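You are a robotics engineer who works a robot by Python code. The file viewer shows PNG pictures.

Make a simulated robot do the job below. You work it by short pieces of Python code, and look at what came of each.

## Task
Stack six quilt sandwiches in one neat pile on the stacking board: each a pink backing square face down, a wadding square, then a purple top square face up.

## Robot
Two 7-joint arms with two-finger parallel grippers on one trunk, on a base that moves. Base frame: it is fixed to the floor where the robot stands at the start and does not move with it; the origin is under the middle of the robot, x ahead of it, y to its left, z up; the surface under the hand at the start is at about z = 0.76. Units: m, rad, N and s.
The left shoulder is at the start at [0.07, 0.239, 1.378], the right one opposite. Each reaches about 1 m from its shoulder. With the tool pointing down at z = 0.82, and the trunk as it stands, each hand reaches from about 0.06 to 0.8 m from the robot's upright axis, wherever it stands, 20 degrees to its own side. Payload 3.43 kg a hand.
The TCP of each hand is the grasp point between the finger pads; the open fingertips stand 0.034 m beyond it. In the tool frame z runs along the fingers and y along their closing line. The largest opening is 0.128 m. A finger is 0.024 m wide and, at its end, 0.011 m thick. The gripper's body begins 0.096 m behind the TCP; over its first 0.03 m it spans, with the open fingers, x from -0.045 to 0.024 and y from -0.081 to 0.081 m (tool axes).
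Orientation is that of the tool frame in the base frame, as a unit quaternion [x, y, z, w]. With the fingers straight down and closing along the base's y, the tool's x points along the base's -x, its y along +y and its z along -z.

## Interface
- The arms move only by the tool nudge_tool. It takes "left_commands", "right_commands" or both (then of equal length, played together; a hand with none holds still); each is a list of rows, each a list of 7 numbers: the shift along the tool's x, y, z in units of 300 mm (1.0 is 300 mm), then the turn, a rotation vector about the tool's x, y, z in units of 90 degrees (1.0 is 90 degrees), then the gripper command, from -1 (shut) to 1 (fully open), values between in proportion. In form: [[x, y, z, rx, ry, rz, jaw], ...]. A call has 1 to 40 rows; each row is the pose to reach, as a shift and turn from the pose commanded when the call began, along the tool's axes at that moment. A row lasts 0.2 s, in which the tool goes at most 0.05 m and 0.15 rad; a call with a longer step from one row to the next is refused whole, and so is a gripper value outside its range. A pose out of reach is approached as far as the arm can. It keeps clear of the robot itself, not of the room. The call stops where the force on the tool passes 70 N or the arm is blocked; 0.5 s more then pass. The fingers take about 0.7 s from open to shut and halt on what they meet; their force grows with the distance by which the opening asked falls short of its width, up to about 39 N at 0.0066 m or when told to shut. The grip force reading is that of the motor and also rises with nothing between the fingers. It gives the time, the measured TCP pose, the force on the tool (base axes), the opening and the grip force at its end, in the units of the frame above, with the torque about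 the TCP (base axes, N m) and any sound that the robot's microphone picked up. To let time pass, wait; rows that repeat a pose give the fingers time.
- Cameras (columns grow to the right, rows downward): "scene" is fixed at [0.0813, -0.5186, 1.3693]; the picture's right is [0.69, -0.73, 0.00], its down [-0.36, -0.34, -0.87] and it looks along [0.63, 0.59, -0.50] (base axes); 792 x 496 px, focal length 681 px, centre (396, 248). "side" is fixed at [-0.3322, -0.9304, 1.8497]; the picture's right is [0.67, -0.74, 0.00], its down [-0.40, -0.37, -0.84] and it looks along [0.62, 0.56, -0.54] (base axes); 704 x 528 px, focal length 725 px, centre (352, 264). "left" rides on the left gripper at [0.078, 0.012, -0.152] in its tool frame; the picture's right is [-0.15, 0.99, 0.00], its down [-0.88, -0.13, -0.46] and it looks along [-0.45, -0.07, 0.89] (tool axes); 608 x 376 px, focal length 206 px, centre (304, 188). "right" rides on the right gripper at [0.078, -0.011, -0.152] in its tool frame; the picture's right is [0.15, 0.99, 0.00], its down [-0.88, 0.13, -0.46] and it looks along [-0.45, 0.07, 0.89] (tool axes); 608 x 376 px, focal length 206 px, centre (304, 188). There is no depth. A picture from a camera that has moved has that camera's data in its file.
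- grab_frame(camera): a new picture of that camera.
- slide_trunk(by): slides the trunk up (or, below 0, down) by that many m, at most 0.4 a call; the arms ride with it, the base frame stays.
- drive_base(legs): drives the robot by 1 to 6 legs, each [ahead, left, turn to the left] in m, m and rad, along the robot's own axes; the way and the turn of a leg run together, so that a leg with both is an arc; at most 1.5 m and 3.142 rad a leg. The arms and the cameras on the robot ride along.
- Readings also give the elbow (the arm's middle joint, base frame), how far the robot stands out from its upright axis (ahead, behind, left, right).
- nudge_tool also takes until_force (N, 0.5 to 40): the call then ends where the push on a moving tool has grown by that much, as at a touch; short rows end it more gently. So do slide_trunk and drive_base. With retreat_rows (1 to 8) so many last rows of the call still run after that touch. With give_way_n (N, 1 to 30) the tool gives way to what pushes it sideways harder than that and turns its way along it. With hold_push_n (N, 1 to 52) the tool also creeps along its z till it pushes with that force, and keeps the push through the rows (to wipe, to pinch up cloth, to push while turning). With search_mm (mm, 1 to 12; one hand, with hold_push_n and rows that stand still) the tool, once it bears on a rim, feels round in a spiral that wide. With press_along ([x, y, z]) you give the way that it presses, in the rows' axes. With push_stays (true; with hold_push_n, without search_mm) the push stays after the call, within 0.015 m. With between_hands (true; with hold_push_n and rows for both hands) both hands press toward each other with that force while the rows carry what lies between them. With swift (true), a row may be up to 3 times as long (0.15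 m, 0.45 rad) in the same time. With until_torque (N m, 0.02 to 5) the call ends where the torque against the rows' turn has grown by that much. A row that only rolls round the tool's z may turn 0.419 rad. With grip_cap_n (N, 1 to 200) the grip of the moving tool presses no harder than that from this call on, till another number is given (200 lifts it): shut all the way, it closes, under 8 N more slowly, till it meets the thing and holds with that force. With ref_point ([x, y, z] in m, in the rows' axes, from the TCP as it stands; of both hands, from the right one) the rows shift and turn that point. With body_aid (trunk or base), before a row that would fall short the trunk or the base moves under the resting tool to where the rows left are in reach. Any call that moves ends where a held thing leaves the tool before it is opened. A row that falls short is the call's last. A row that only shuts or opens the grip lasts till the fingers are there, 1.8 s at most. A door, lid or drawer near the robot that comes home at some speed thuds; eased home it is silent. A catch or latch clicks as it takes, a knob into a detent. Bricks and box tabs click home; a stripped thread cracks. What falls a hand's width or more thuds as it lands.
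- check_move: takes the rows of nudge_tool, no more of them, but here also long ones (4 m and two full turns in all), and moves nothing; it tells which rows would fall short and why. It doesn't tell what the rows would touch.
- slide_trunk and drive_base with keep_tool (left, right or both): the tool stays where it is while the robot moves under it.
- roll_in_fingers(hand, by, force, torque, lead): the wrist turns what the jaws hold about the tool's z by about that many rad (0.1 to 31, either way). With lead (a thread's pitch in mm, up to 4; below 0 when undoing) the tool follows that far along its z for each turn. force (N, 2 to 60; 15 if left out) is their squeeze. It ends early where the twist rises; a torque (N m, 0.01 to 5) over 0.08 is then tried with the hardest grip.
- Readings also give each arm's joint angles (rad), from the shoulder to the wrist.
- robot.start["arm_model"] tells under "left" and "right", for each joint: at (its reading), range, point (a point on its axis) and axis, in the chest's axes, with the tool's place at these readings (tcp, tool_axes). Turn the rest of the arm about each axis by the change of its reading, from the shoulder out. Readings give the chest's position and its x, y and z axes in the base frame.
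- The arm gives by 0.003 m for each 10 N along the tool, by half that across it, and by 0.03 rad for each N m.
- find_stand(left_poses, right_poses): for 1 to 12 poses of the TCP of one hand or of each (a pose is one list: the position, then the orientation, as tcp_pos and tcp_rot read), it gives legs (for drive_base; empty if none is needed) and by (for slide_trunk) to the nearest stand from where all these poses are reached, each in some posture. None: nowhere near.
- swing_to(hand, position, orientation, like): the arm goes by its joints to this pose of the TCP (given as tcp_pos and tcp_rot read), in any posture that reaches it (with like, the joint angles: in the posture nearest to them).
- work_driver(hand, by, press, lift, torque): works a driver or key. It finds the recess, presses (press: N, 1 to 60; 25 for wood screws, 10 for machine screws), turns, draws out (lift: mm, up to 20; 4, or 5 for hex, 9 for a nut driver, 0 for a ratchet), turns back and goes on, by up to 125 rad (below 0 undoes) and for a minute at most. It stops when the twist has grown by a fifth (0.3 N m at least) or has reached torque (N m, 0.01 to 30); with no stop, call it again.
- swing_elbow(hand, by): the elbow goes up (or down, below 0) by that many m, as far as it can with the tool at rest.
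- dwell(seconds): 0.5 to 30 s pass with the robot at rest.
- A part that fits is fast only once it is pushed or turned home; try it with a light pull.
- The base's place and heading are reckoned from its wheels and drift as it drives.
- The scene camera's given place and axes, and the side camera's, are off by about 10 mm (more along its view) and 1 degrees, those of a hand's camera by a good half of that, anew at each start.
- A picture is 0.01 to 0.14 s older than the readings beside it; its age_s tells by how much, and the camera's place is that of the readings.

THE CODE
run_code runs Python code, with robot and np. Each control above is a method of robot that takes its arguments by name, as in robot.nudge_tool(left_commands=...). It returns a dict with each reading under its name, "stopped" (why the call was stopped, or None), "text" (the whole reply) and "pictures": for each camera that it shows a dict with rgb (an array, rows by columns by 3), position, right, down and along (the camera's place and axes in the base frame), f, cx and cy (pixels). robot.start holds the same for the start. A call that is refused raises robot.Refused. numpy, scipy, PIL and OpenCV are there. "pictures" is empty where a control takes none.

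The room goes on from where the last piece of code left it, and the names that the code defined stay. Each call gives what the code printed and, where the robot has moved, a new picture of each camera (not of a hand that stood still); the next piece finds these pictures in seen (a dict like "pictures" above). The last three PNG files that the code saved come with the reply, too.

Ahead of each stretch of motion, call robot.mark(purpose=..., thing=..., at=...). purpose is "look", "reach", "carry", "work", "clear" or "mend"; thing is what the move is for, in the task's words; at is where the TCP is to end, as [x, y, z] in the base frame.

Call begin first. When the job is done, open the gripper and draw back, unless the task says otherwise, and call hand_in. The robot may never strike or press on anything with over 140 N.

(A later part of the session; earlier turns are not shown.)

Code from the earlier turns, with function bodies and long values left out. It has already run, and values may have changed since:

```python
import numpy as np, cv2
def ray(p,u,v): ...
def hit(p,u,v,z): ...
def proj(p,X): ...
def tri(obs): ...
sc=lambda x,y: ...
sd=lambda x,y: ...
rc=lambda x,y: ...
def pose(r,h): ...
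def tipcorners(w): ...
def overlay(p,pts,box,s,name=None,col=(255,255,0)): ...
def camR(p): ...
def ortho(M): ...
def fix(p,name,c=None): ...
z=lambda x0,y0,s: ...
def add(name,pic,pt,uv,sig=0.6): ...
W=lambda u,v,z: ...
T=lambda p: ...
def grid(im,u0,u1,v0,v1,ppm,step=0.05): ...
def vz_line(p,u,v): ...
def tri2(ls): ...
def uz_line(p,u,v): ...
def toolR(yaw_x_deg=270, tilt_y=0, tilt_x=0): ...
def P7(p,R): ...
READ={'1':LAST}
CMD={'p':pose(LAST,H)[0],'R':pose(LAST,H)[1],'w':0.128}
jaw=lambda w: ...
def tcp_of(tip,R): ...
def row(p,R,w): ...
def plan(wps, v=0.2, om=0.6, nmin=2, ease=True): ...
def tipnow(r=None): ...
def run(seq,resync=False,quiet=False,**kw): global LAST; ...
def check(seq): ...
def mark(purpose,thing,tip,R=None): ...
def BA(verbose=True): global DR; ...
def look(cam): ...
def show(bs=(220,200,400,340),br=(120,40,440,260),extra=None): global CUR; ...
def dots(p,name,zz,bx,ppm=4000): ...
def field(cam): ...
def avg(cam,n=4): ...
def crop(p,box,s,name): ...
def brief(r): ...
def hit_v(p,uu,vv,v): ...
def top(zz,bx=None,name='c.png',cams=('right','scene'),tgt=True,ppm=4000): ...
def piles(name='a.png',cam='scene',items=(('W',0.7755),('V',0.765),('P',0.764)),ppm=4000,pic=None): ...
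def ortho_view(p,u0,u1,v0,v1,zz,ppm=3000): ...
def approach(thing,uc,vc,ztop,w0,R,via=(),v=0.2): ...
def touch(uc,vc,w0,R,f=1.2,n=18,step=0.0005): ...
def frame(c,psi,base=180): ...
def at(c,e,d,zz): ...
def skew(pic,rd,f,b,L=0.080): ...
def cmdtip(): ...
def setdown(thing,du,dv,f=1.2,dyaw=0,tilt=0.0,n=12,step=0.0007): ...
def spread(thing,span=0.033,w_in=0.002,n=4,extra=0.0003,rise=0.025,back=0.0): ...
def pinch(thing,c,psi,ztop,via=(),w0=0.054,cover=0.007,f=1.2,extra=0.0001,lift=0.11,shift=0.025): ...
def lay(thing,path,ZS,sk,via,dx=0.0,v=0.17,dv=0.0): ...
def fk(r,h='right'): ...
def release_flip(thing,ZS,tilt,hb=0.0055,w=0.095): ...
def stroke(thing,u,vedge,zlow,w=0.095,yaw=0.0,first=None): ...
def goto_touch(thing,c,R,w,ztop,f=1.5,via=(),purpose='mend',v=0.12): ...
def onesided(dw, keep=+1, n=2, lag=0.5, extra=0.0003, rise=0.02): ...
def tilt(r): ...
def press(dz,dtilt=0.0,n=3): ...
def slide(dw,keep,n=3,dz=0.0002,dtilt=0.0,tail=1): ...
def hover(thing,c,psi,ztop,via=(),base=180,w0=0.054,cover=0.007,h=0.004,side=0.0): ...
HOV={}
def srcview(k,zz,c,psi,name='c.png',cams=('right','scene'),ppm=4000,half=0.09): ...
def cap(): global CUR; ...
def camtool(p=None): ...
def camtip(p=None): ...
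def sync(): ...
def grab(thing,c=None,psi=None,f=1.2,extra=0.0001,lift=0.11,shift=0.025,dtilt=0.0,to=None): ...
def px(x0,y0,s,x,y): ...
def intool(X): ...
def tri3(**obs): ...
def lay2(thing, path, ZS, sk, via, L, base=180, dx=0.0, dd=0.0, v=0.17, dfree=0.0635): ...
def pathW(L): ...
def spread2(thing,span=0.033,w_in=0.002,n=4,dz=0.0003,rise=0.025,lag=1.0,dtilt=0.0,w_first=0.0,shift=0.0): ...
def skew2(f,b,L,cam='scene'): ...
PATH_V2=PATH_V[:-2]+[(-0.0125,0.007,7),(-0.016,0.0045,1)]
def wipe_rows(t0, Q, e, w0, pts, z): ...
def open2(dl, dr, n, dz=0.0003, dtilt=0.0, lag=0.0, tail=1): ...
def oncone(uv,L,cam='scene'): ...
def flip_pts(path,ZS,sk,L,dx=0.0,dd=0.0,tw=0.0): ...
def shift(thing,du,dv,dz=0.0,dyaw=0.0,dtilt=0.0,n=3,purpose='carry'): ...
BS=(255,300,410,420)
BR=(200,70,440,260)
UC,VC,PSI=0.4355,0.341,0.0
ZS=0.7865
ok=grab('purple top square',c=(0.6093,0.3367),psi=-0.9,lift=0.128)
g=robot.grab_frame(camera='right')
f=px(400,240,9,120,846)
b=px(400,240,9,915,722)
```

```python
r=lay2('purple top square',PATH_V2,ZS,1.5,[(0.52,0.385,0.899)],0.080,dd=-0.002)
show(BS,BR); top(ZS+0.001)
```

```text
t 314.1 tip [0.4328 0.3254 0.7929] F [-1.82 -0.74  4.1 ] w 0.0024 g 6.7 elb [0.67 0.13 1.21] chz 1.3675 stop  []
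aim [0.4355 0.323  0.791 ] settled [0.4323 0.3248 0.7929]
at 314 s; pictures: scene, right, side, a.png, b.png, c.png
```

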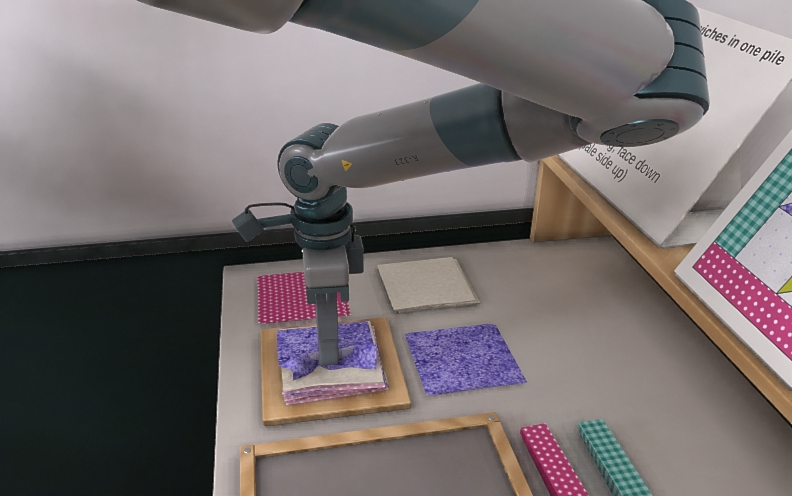

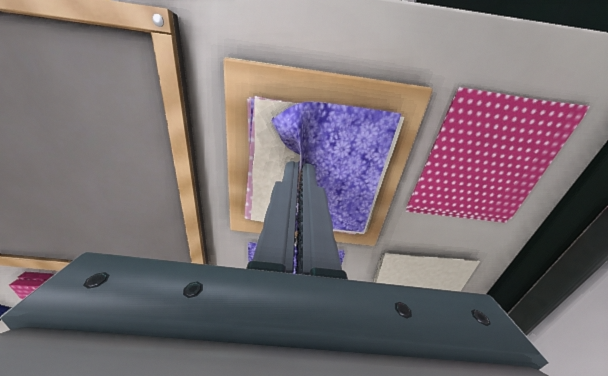

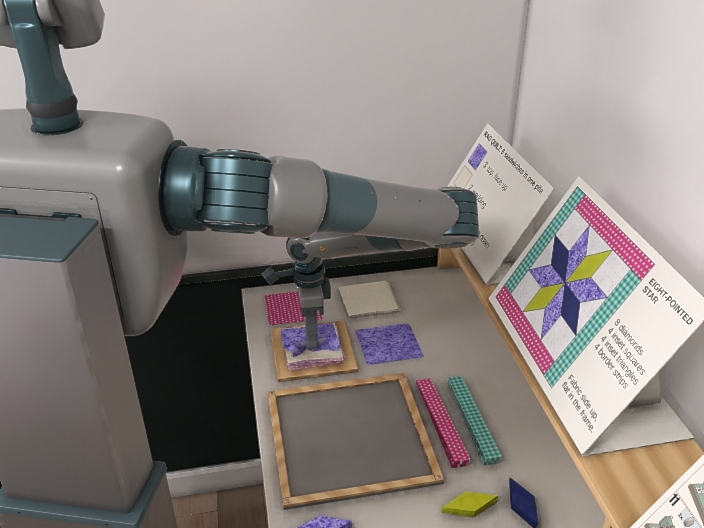

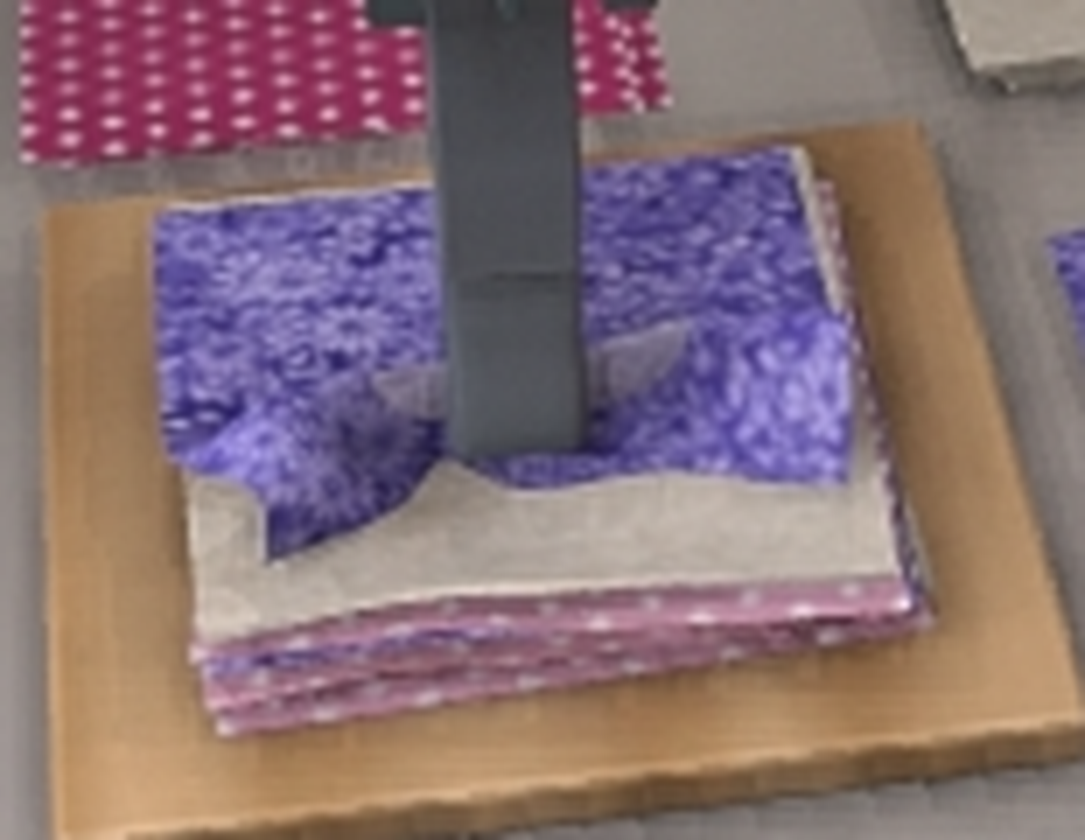

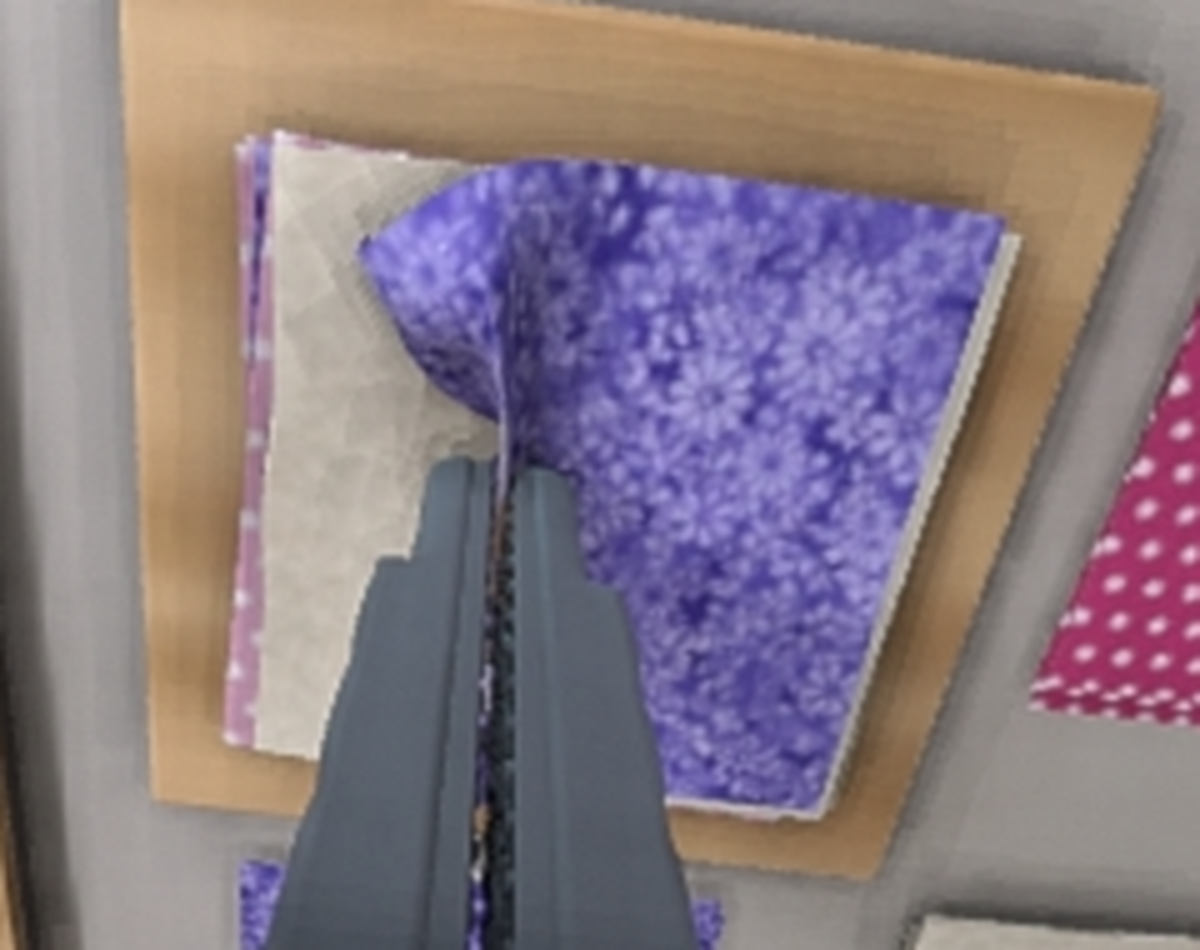

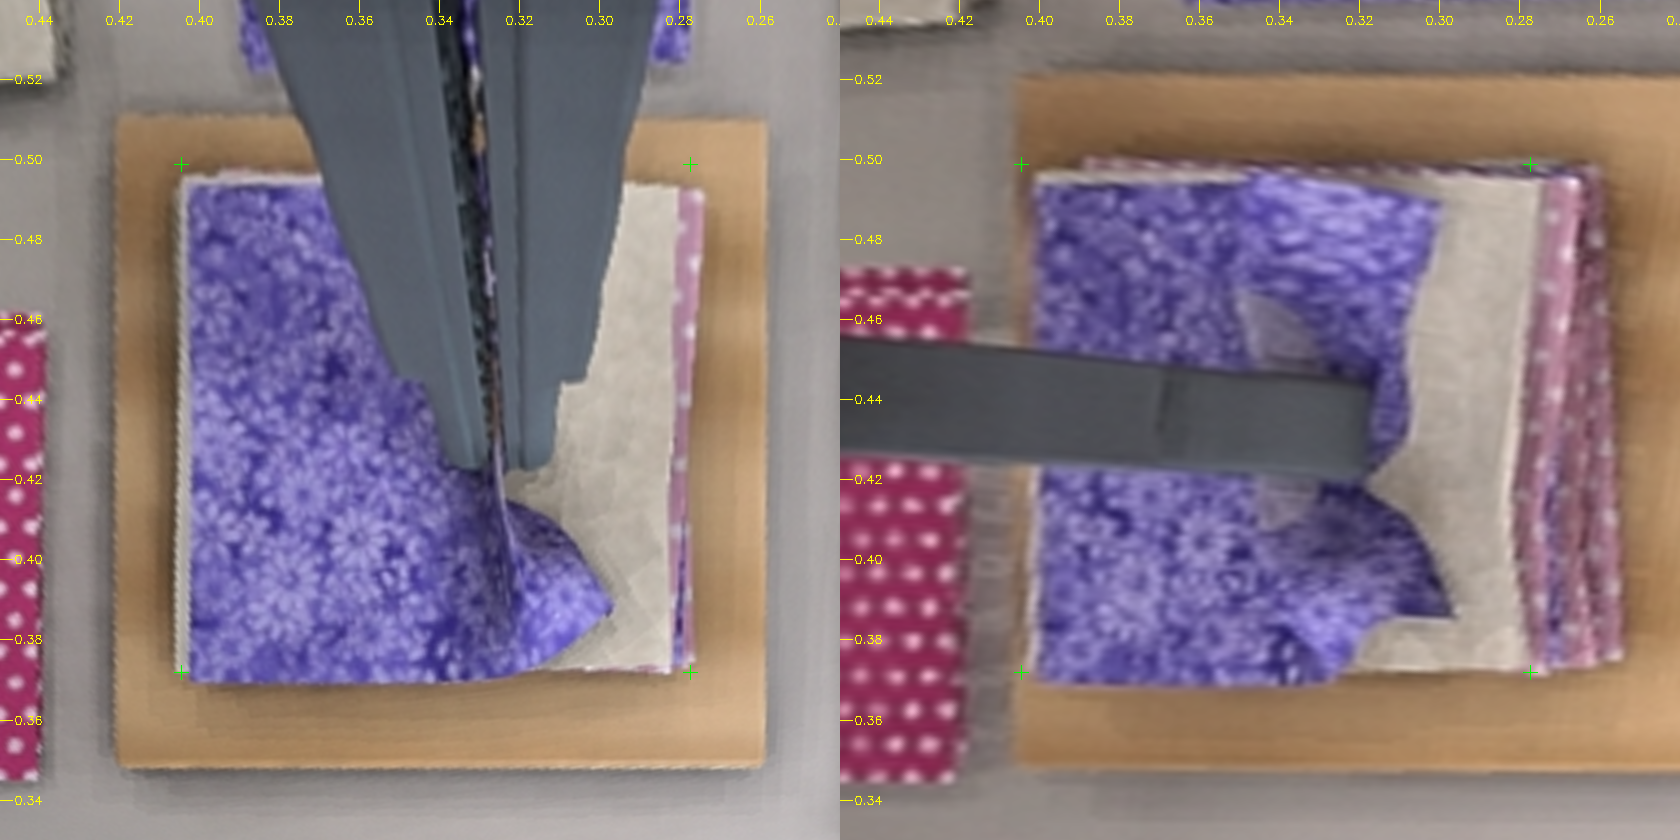

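```python
sync(); t0=cmdtip(); print(t0)
Rk=lambda tl: toolR(180+PSI-1.5,tilt_x=tl)
pts=[((0.4335,0.3245,0.7960),6),((0.4350,0.3235,0.7965),13),((0.4355,0.3235,0.7955),16),((0.4355,0.3255,0.7935),14),((0.4355,0.3270,0.7920),8)]
mark('mend','purple top square',pts[-1][0],Rk(8))
r=run([(tcp_of(np.array(p),Rk(tl)),Rk(tl),0.0) for p,tl in pts],grip_cap_n=200); print(camtip().round(4))
show(BS,BR); top(ZS+0.001)
```

```text
[0.43228197 0.32481042 0.79289455]
t 315.7 tip [0.436  0.3279 0.7922] F [-0.08 -0.56  4.9 ] w 0.0024 g 6.5 elb [0.66 0.15 1.21] chz 1.3675 stop  []
[0.4347 0.3256 0.7928]
at 316 s; pictures: scene, right, side, a.png, b.png, c.png
```

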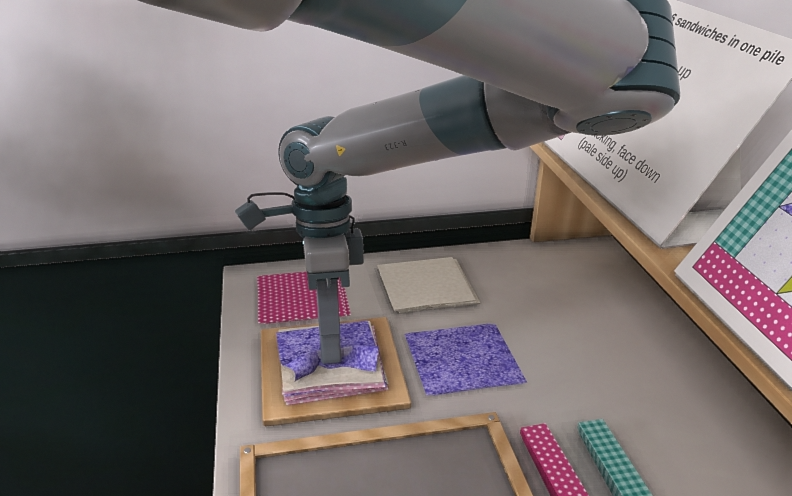

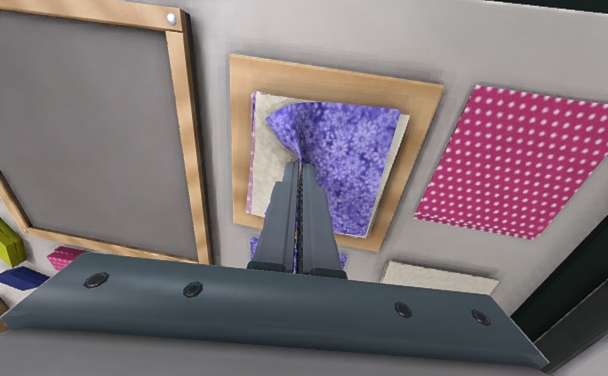

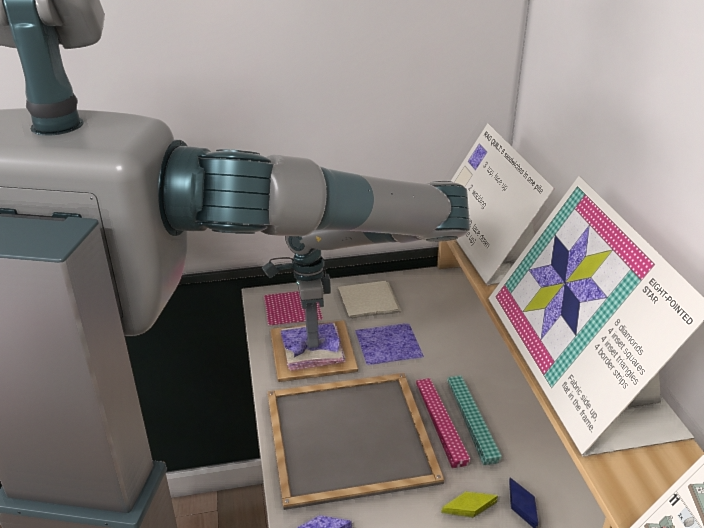

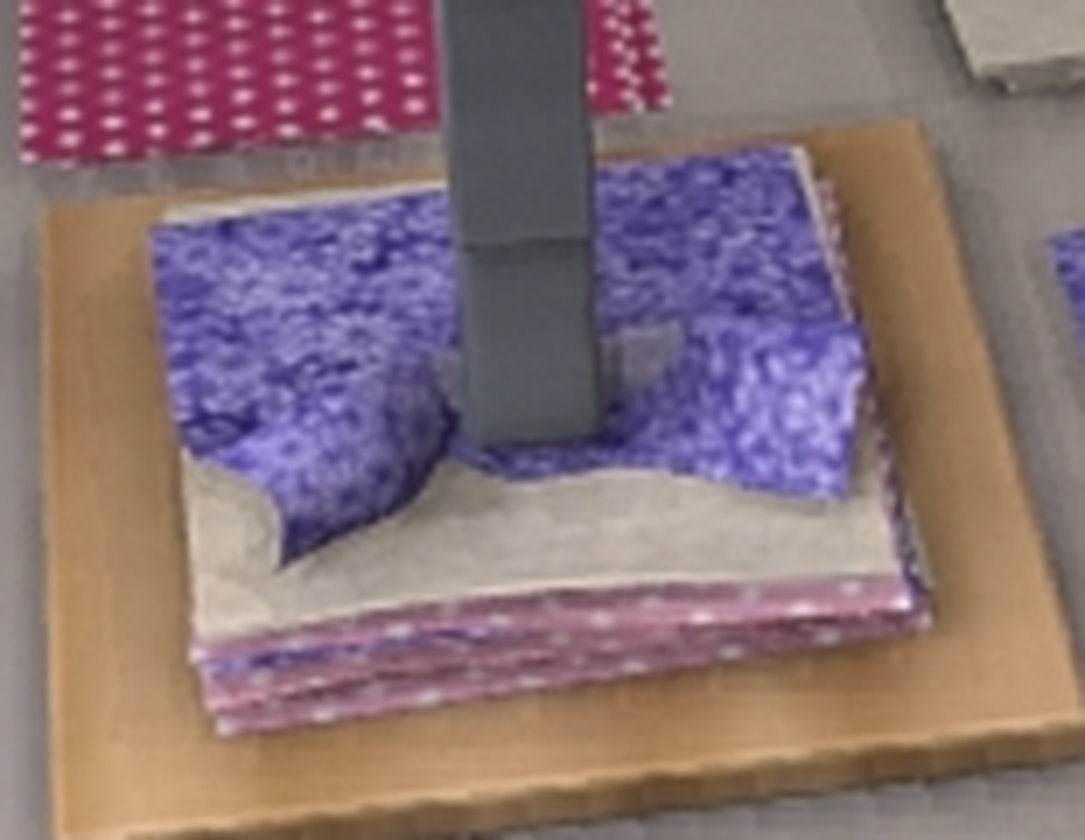

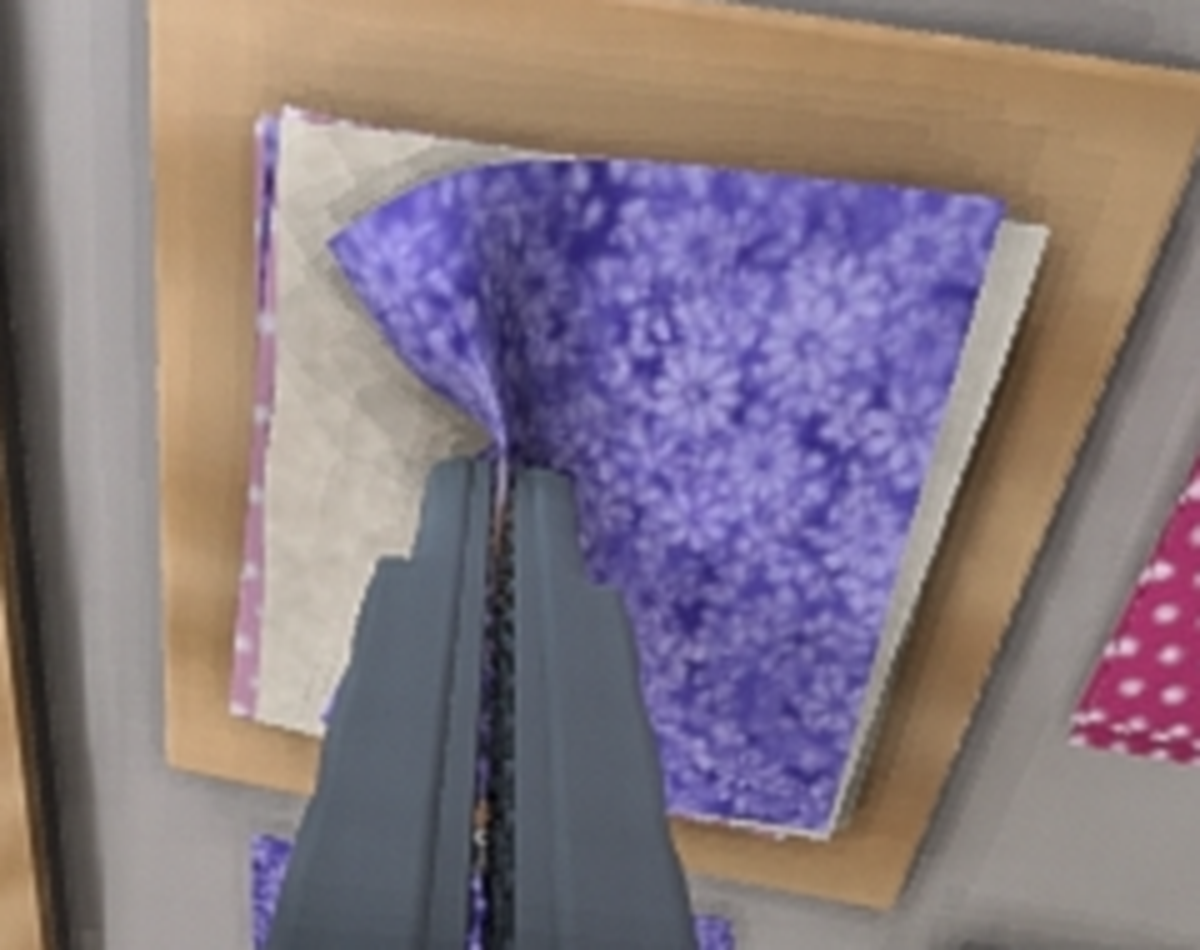

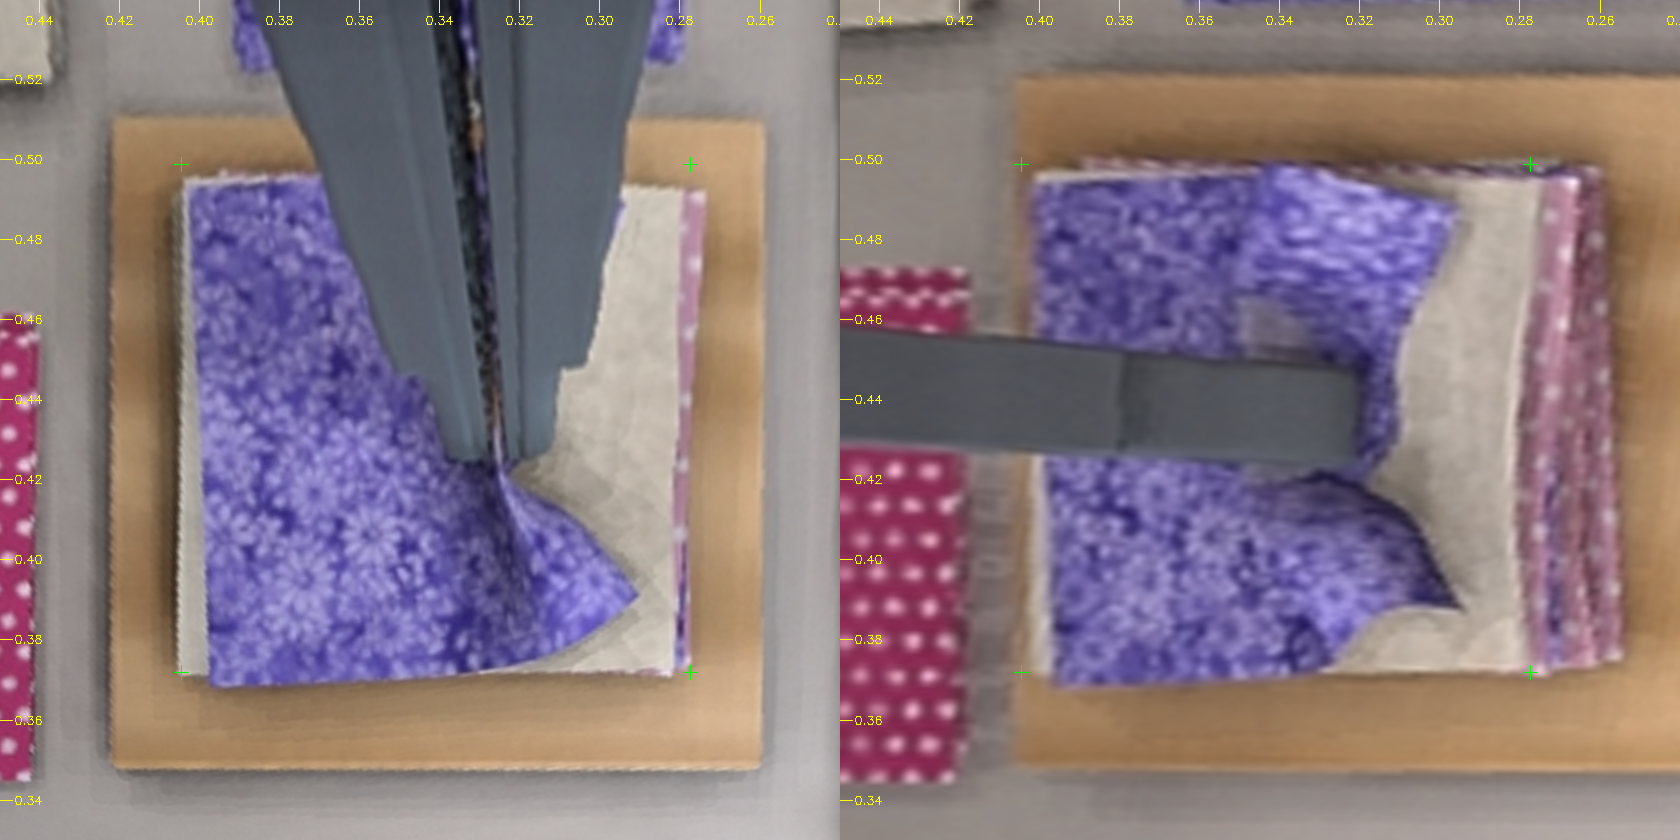

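```python
sync(); t0=cmdtip(); print(t0)
Rk=lambda tl: toolR(180+PSI-1.5,tilt_x=tl)
pts=[((0.4350,0.3260,0.7928),5,0.006),((0.4350,0.3258,0.7922),2,0.008),((0.4350,0.3255,0.7912),0,0.009)]
mark('work','purple top square',(0.435,0.3255,0.7875),Rk(0))
r=run([(tcp_of(np.array(p),Rk(tl)),Rk(tl),w) for p,tl,w in pts]); print(camtip().round(4))
show(BS,BR); top(ZS+0.001)
```

```text
[0.43469785 0.32557701 0.79278645]
t 317.4 tip [0.4359 0.3281 0.7893] F [0.42 0.44 0.3 ] w 0.0077 g 0.2 elb [0.67 0.13 1.2 ] chz 1.3675 stop  []
[0.4362 0.3273 0.7888]
at 318 s; pictures: scene, right, side, a.png, b.png, c.png
```

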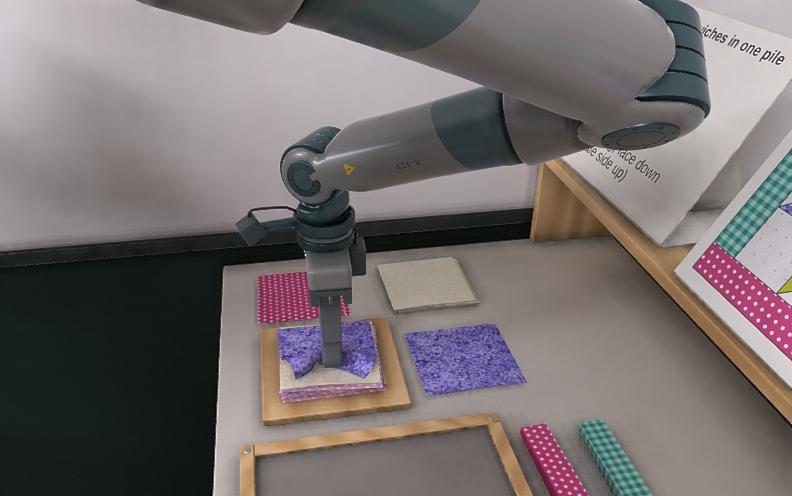

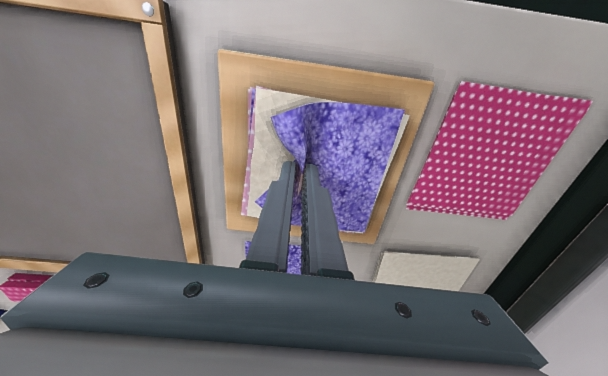

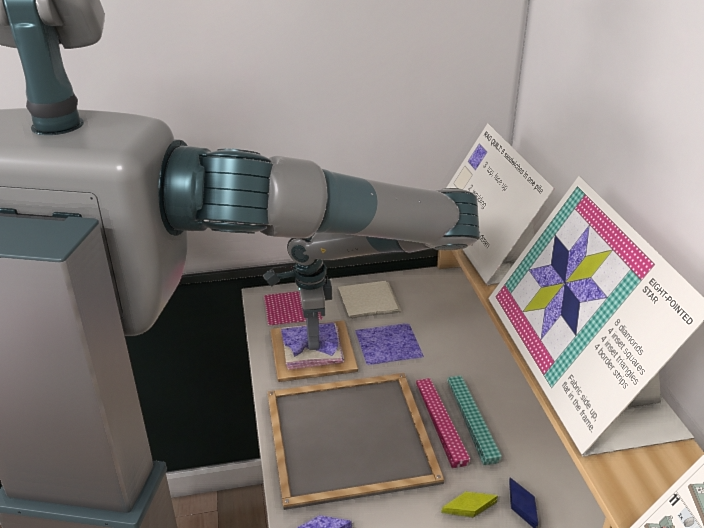

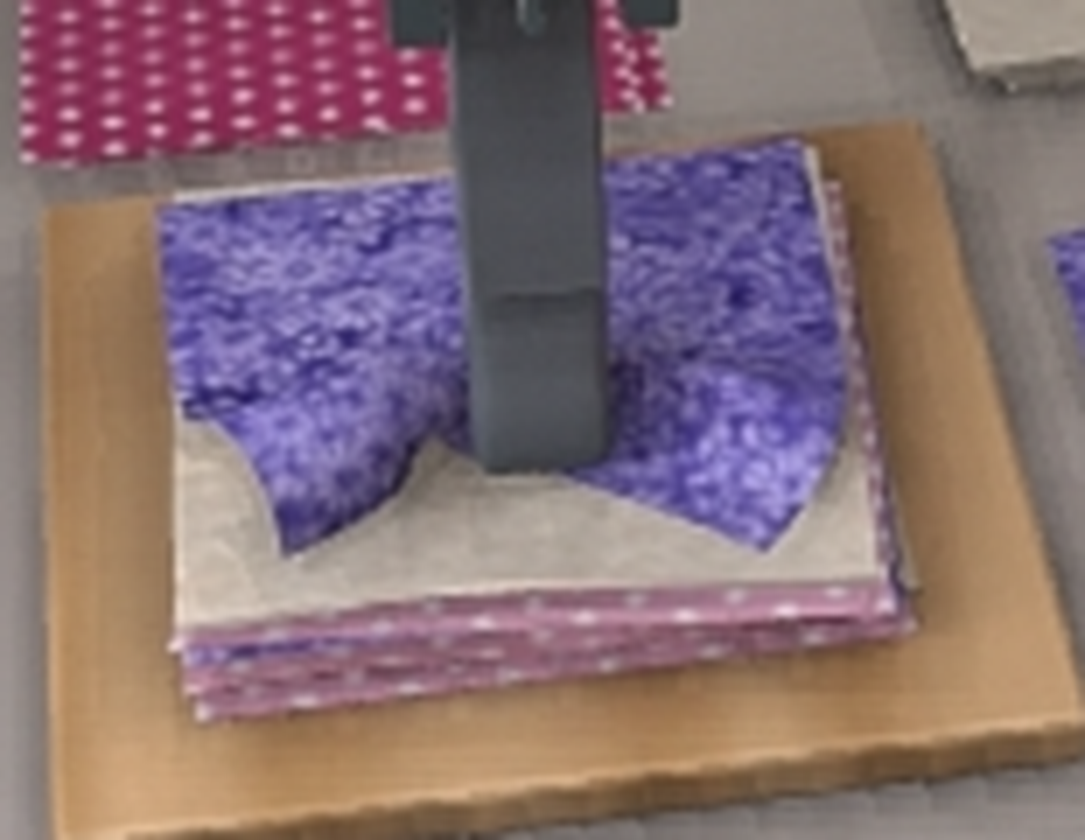

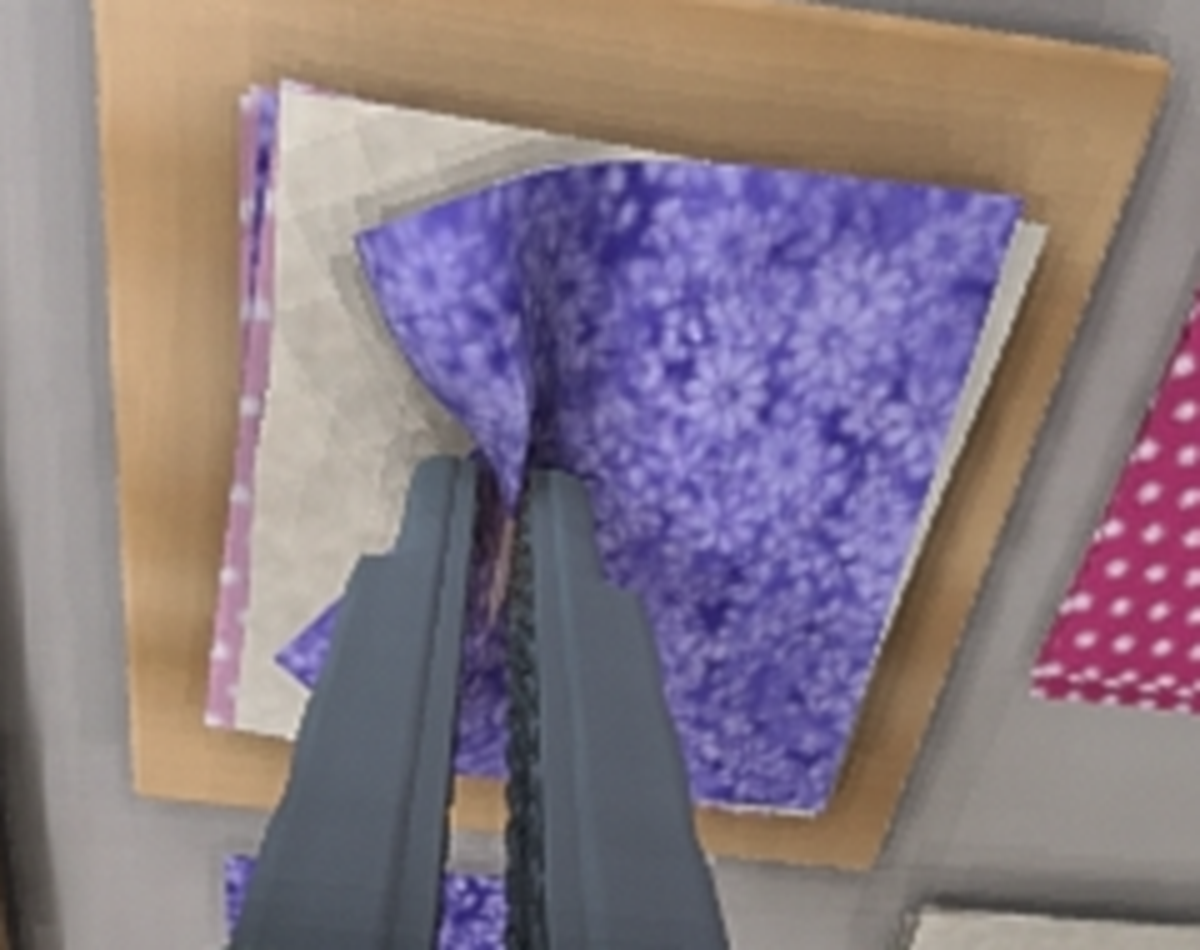

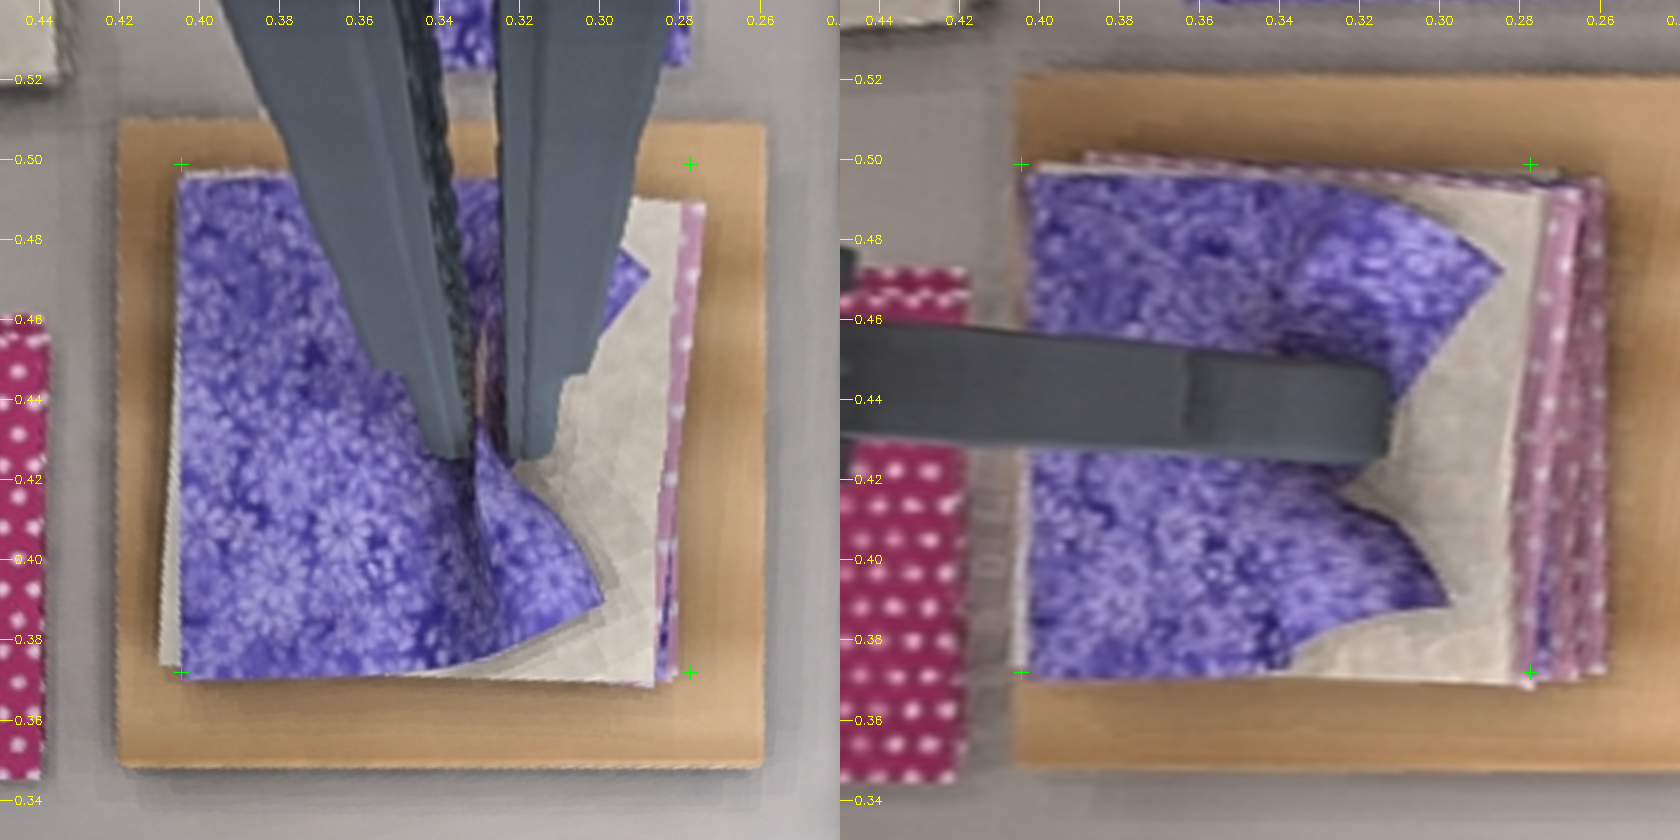

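```python
t0=cmdtip(); Q=CMD['R']; CMD['w']=0.009
r=run([(tcp_of(t0+[0,0,-0.0006*i],Q),Q,0.009) for i in range(1,10)],until_force=1.5); print(tilt(r))
r=run(open2(0.001,0.012,4,dz=0.0003,lag=0.5)); print(tilt(r), camtip().round(4))
show(BS,BR); top(ZS+0.001)
```

```text
t 319.3 tip [0.437  0.3268 0.7861] F [0.82 0.74 0.7 ] w 0.0077 g 0.1 elb [0.67 0.13 1.2 ] chz 1.3675 stop stopped in row 6 (right hand): the force on the tool changed by as muc []
(np.float64(0.14), np.float64(0.29))
t 321.1 tip [0.4373 0.3196 0.7869] F [-0.6 -0.7  0. ] w 0.0205 g 0.1 elb [0.67 0.12 1.2 ] chz 1.3675 stop  []
(np.float64(-0.11), np.float64(0.32)) [0.4381 0.3203 0.7886]
at 321 s; pictures: scene, right, side, a.png, b.png, c.png
```

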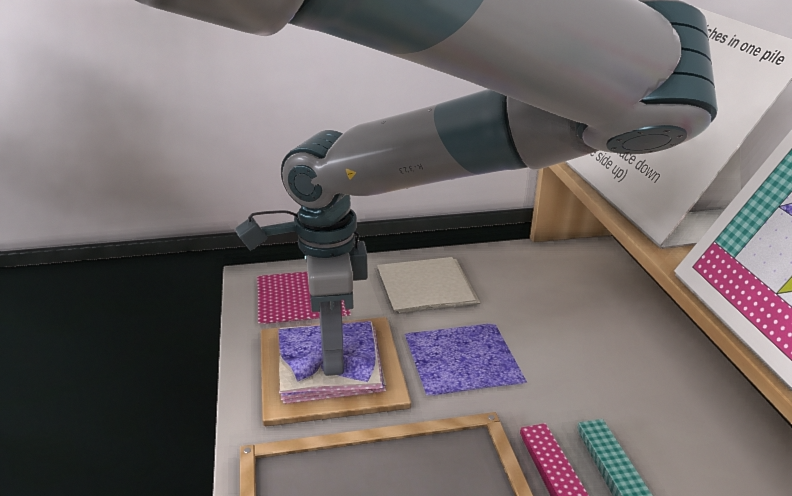

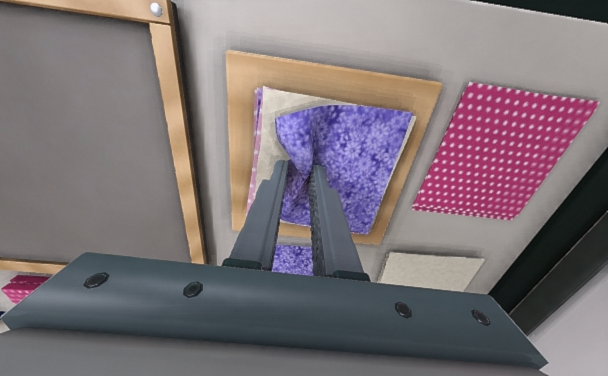

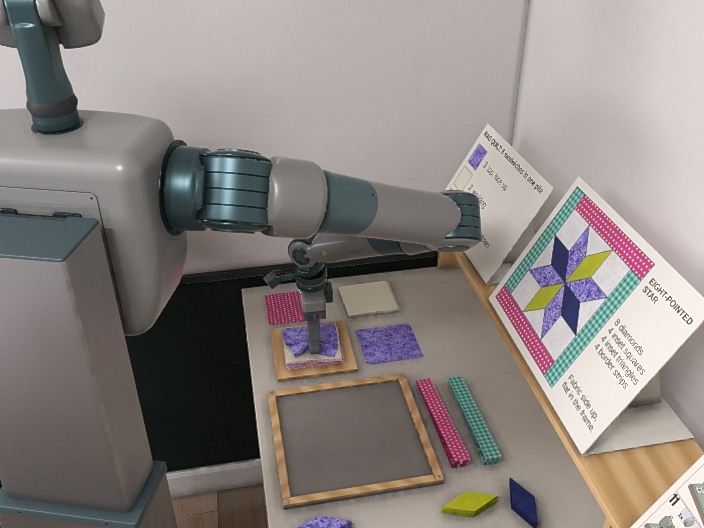

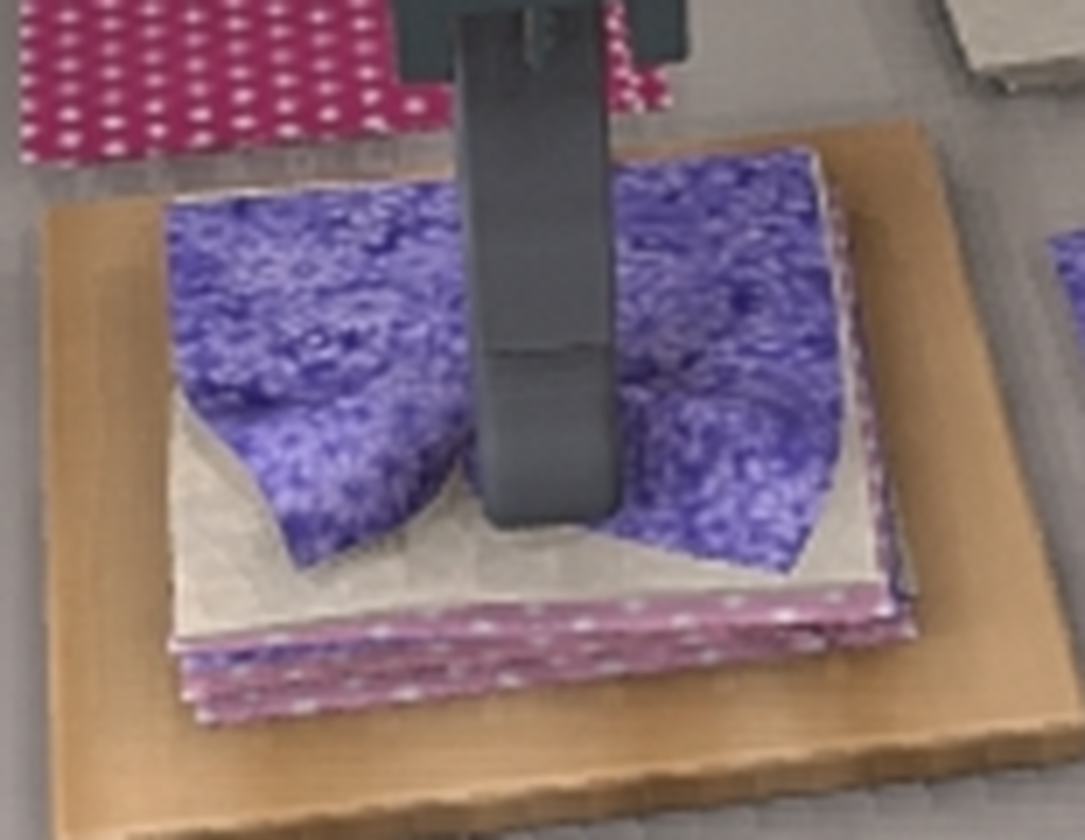

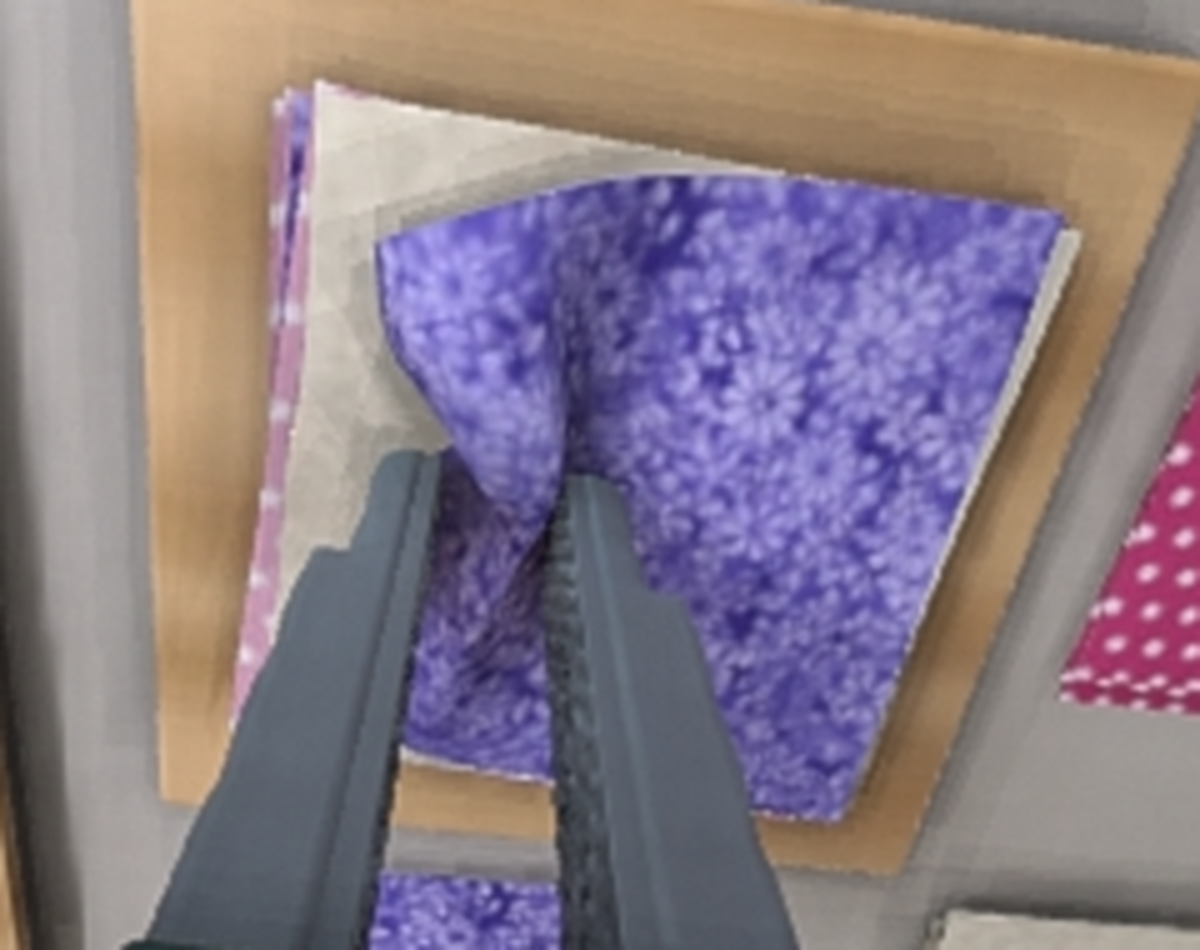

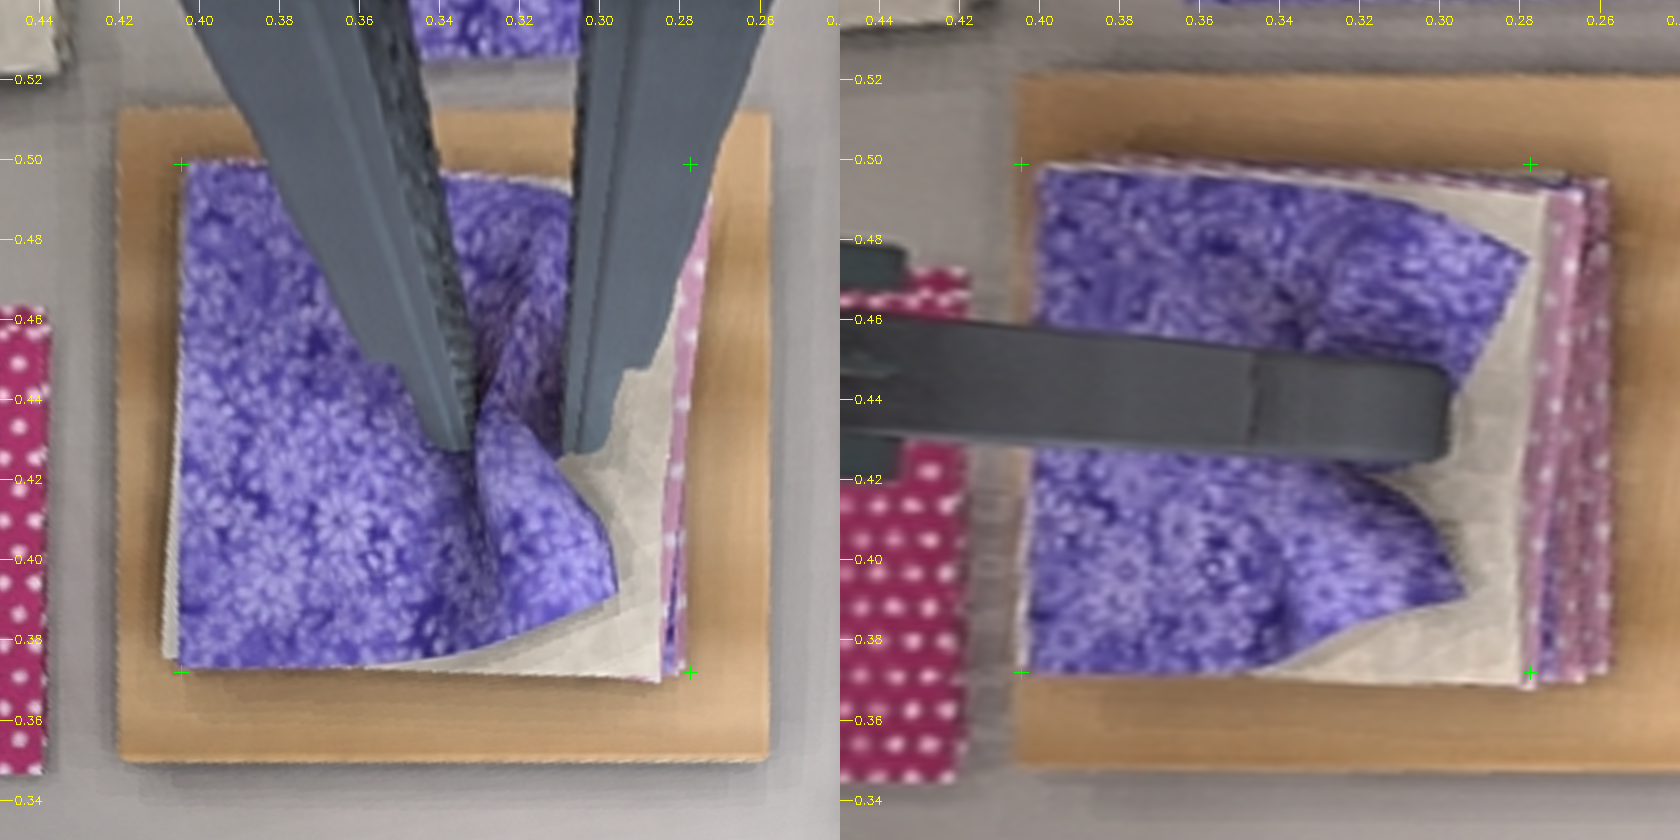

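```python
t0=cmdtip(); Q=CMD['R']; w=CMD['w']
r=run([(tcp_of(t0+[0,0,-0.0005*i],Q),Q,w) for i in range(1,10)],until_force=1.8); print(tilt(r))
r=run(open2(0.002,0.011,4,dz=0.0004,lag=0.5)); print(tilt(r), camtip().round(4))
show(BS,BR); top(ZS+0.001)
```

```text
t 322.8 tip [0.438  0.3209 0.7861] F [0.66 0.62 1.6 ] w 0.0244 g 0.1 elb [0.67 0.12 1.2 ] chz 1.3675 stop stopped in row 6 (right hand): the force on the tool changed by as muc []
(np.float64(0.03), np.float64(0.25))
t 324.0 tip [0.4373 0.3178 0.7857] F [-0.36  1.98  1.2 ] w 0.0338 g 0.1 elb [0.67 0.12 1.2 ] chz 1.3675 stop  []
(np.float64(0.03), np.float64(0.25)) [0.4374 0.3165 0.7864]
at 324 s; pictures: scene, right, side, a.png, b.png, c.png
```

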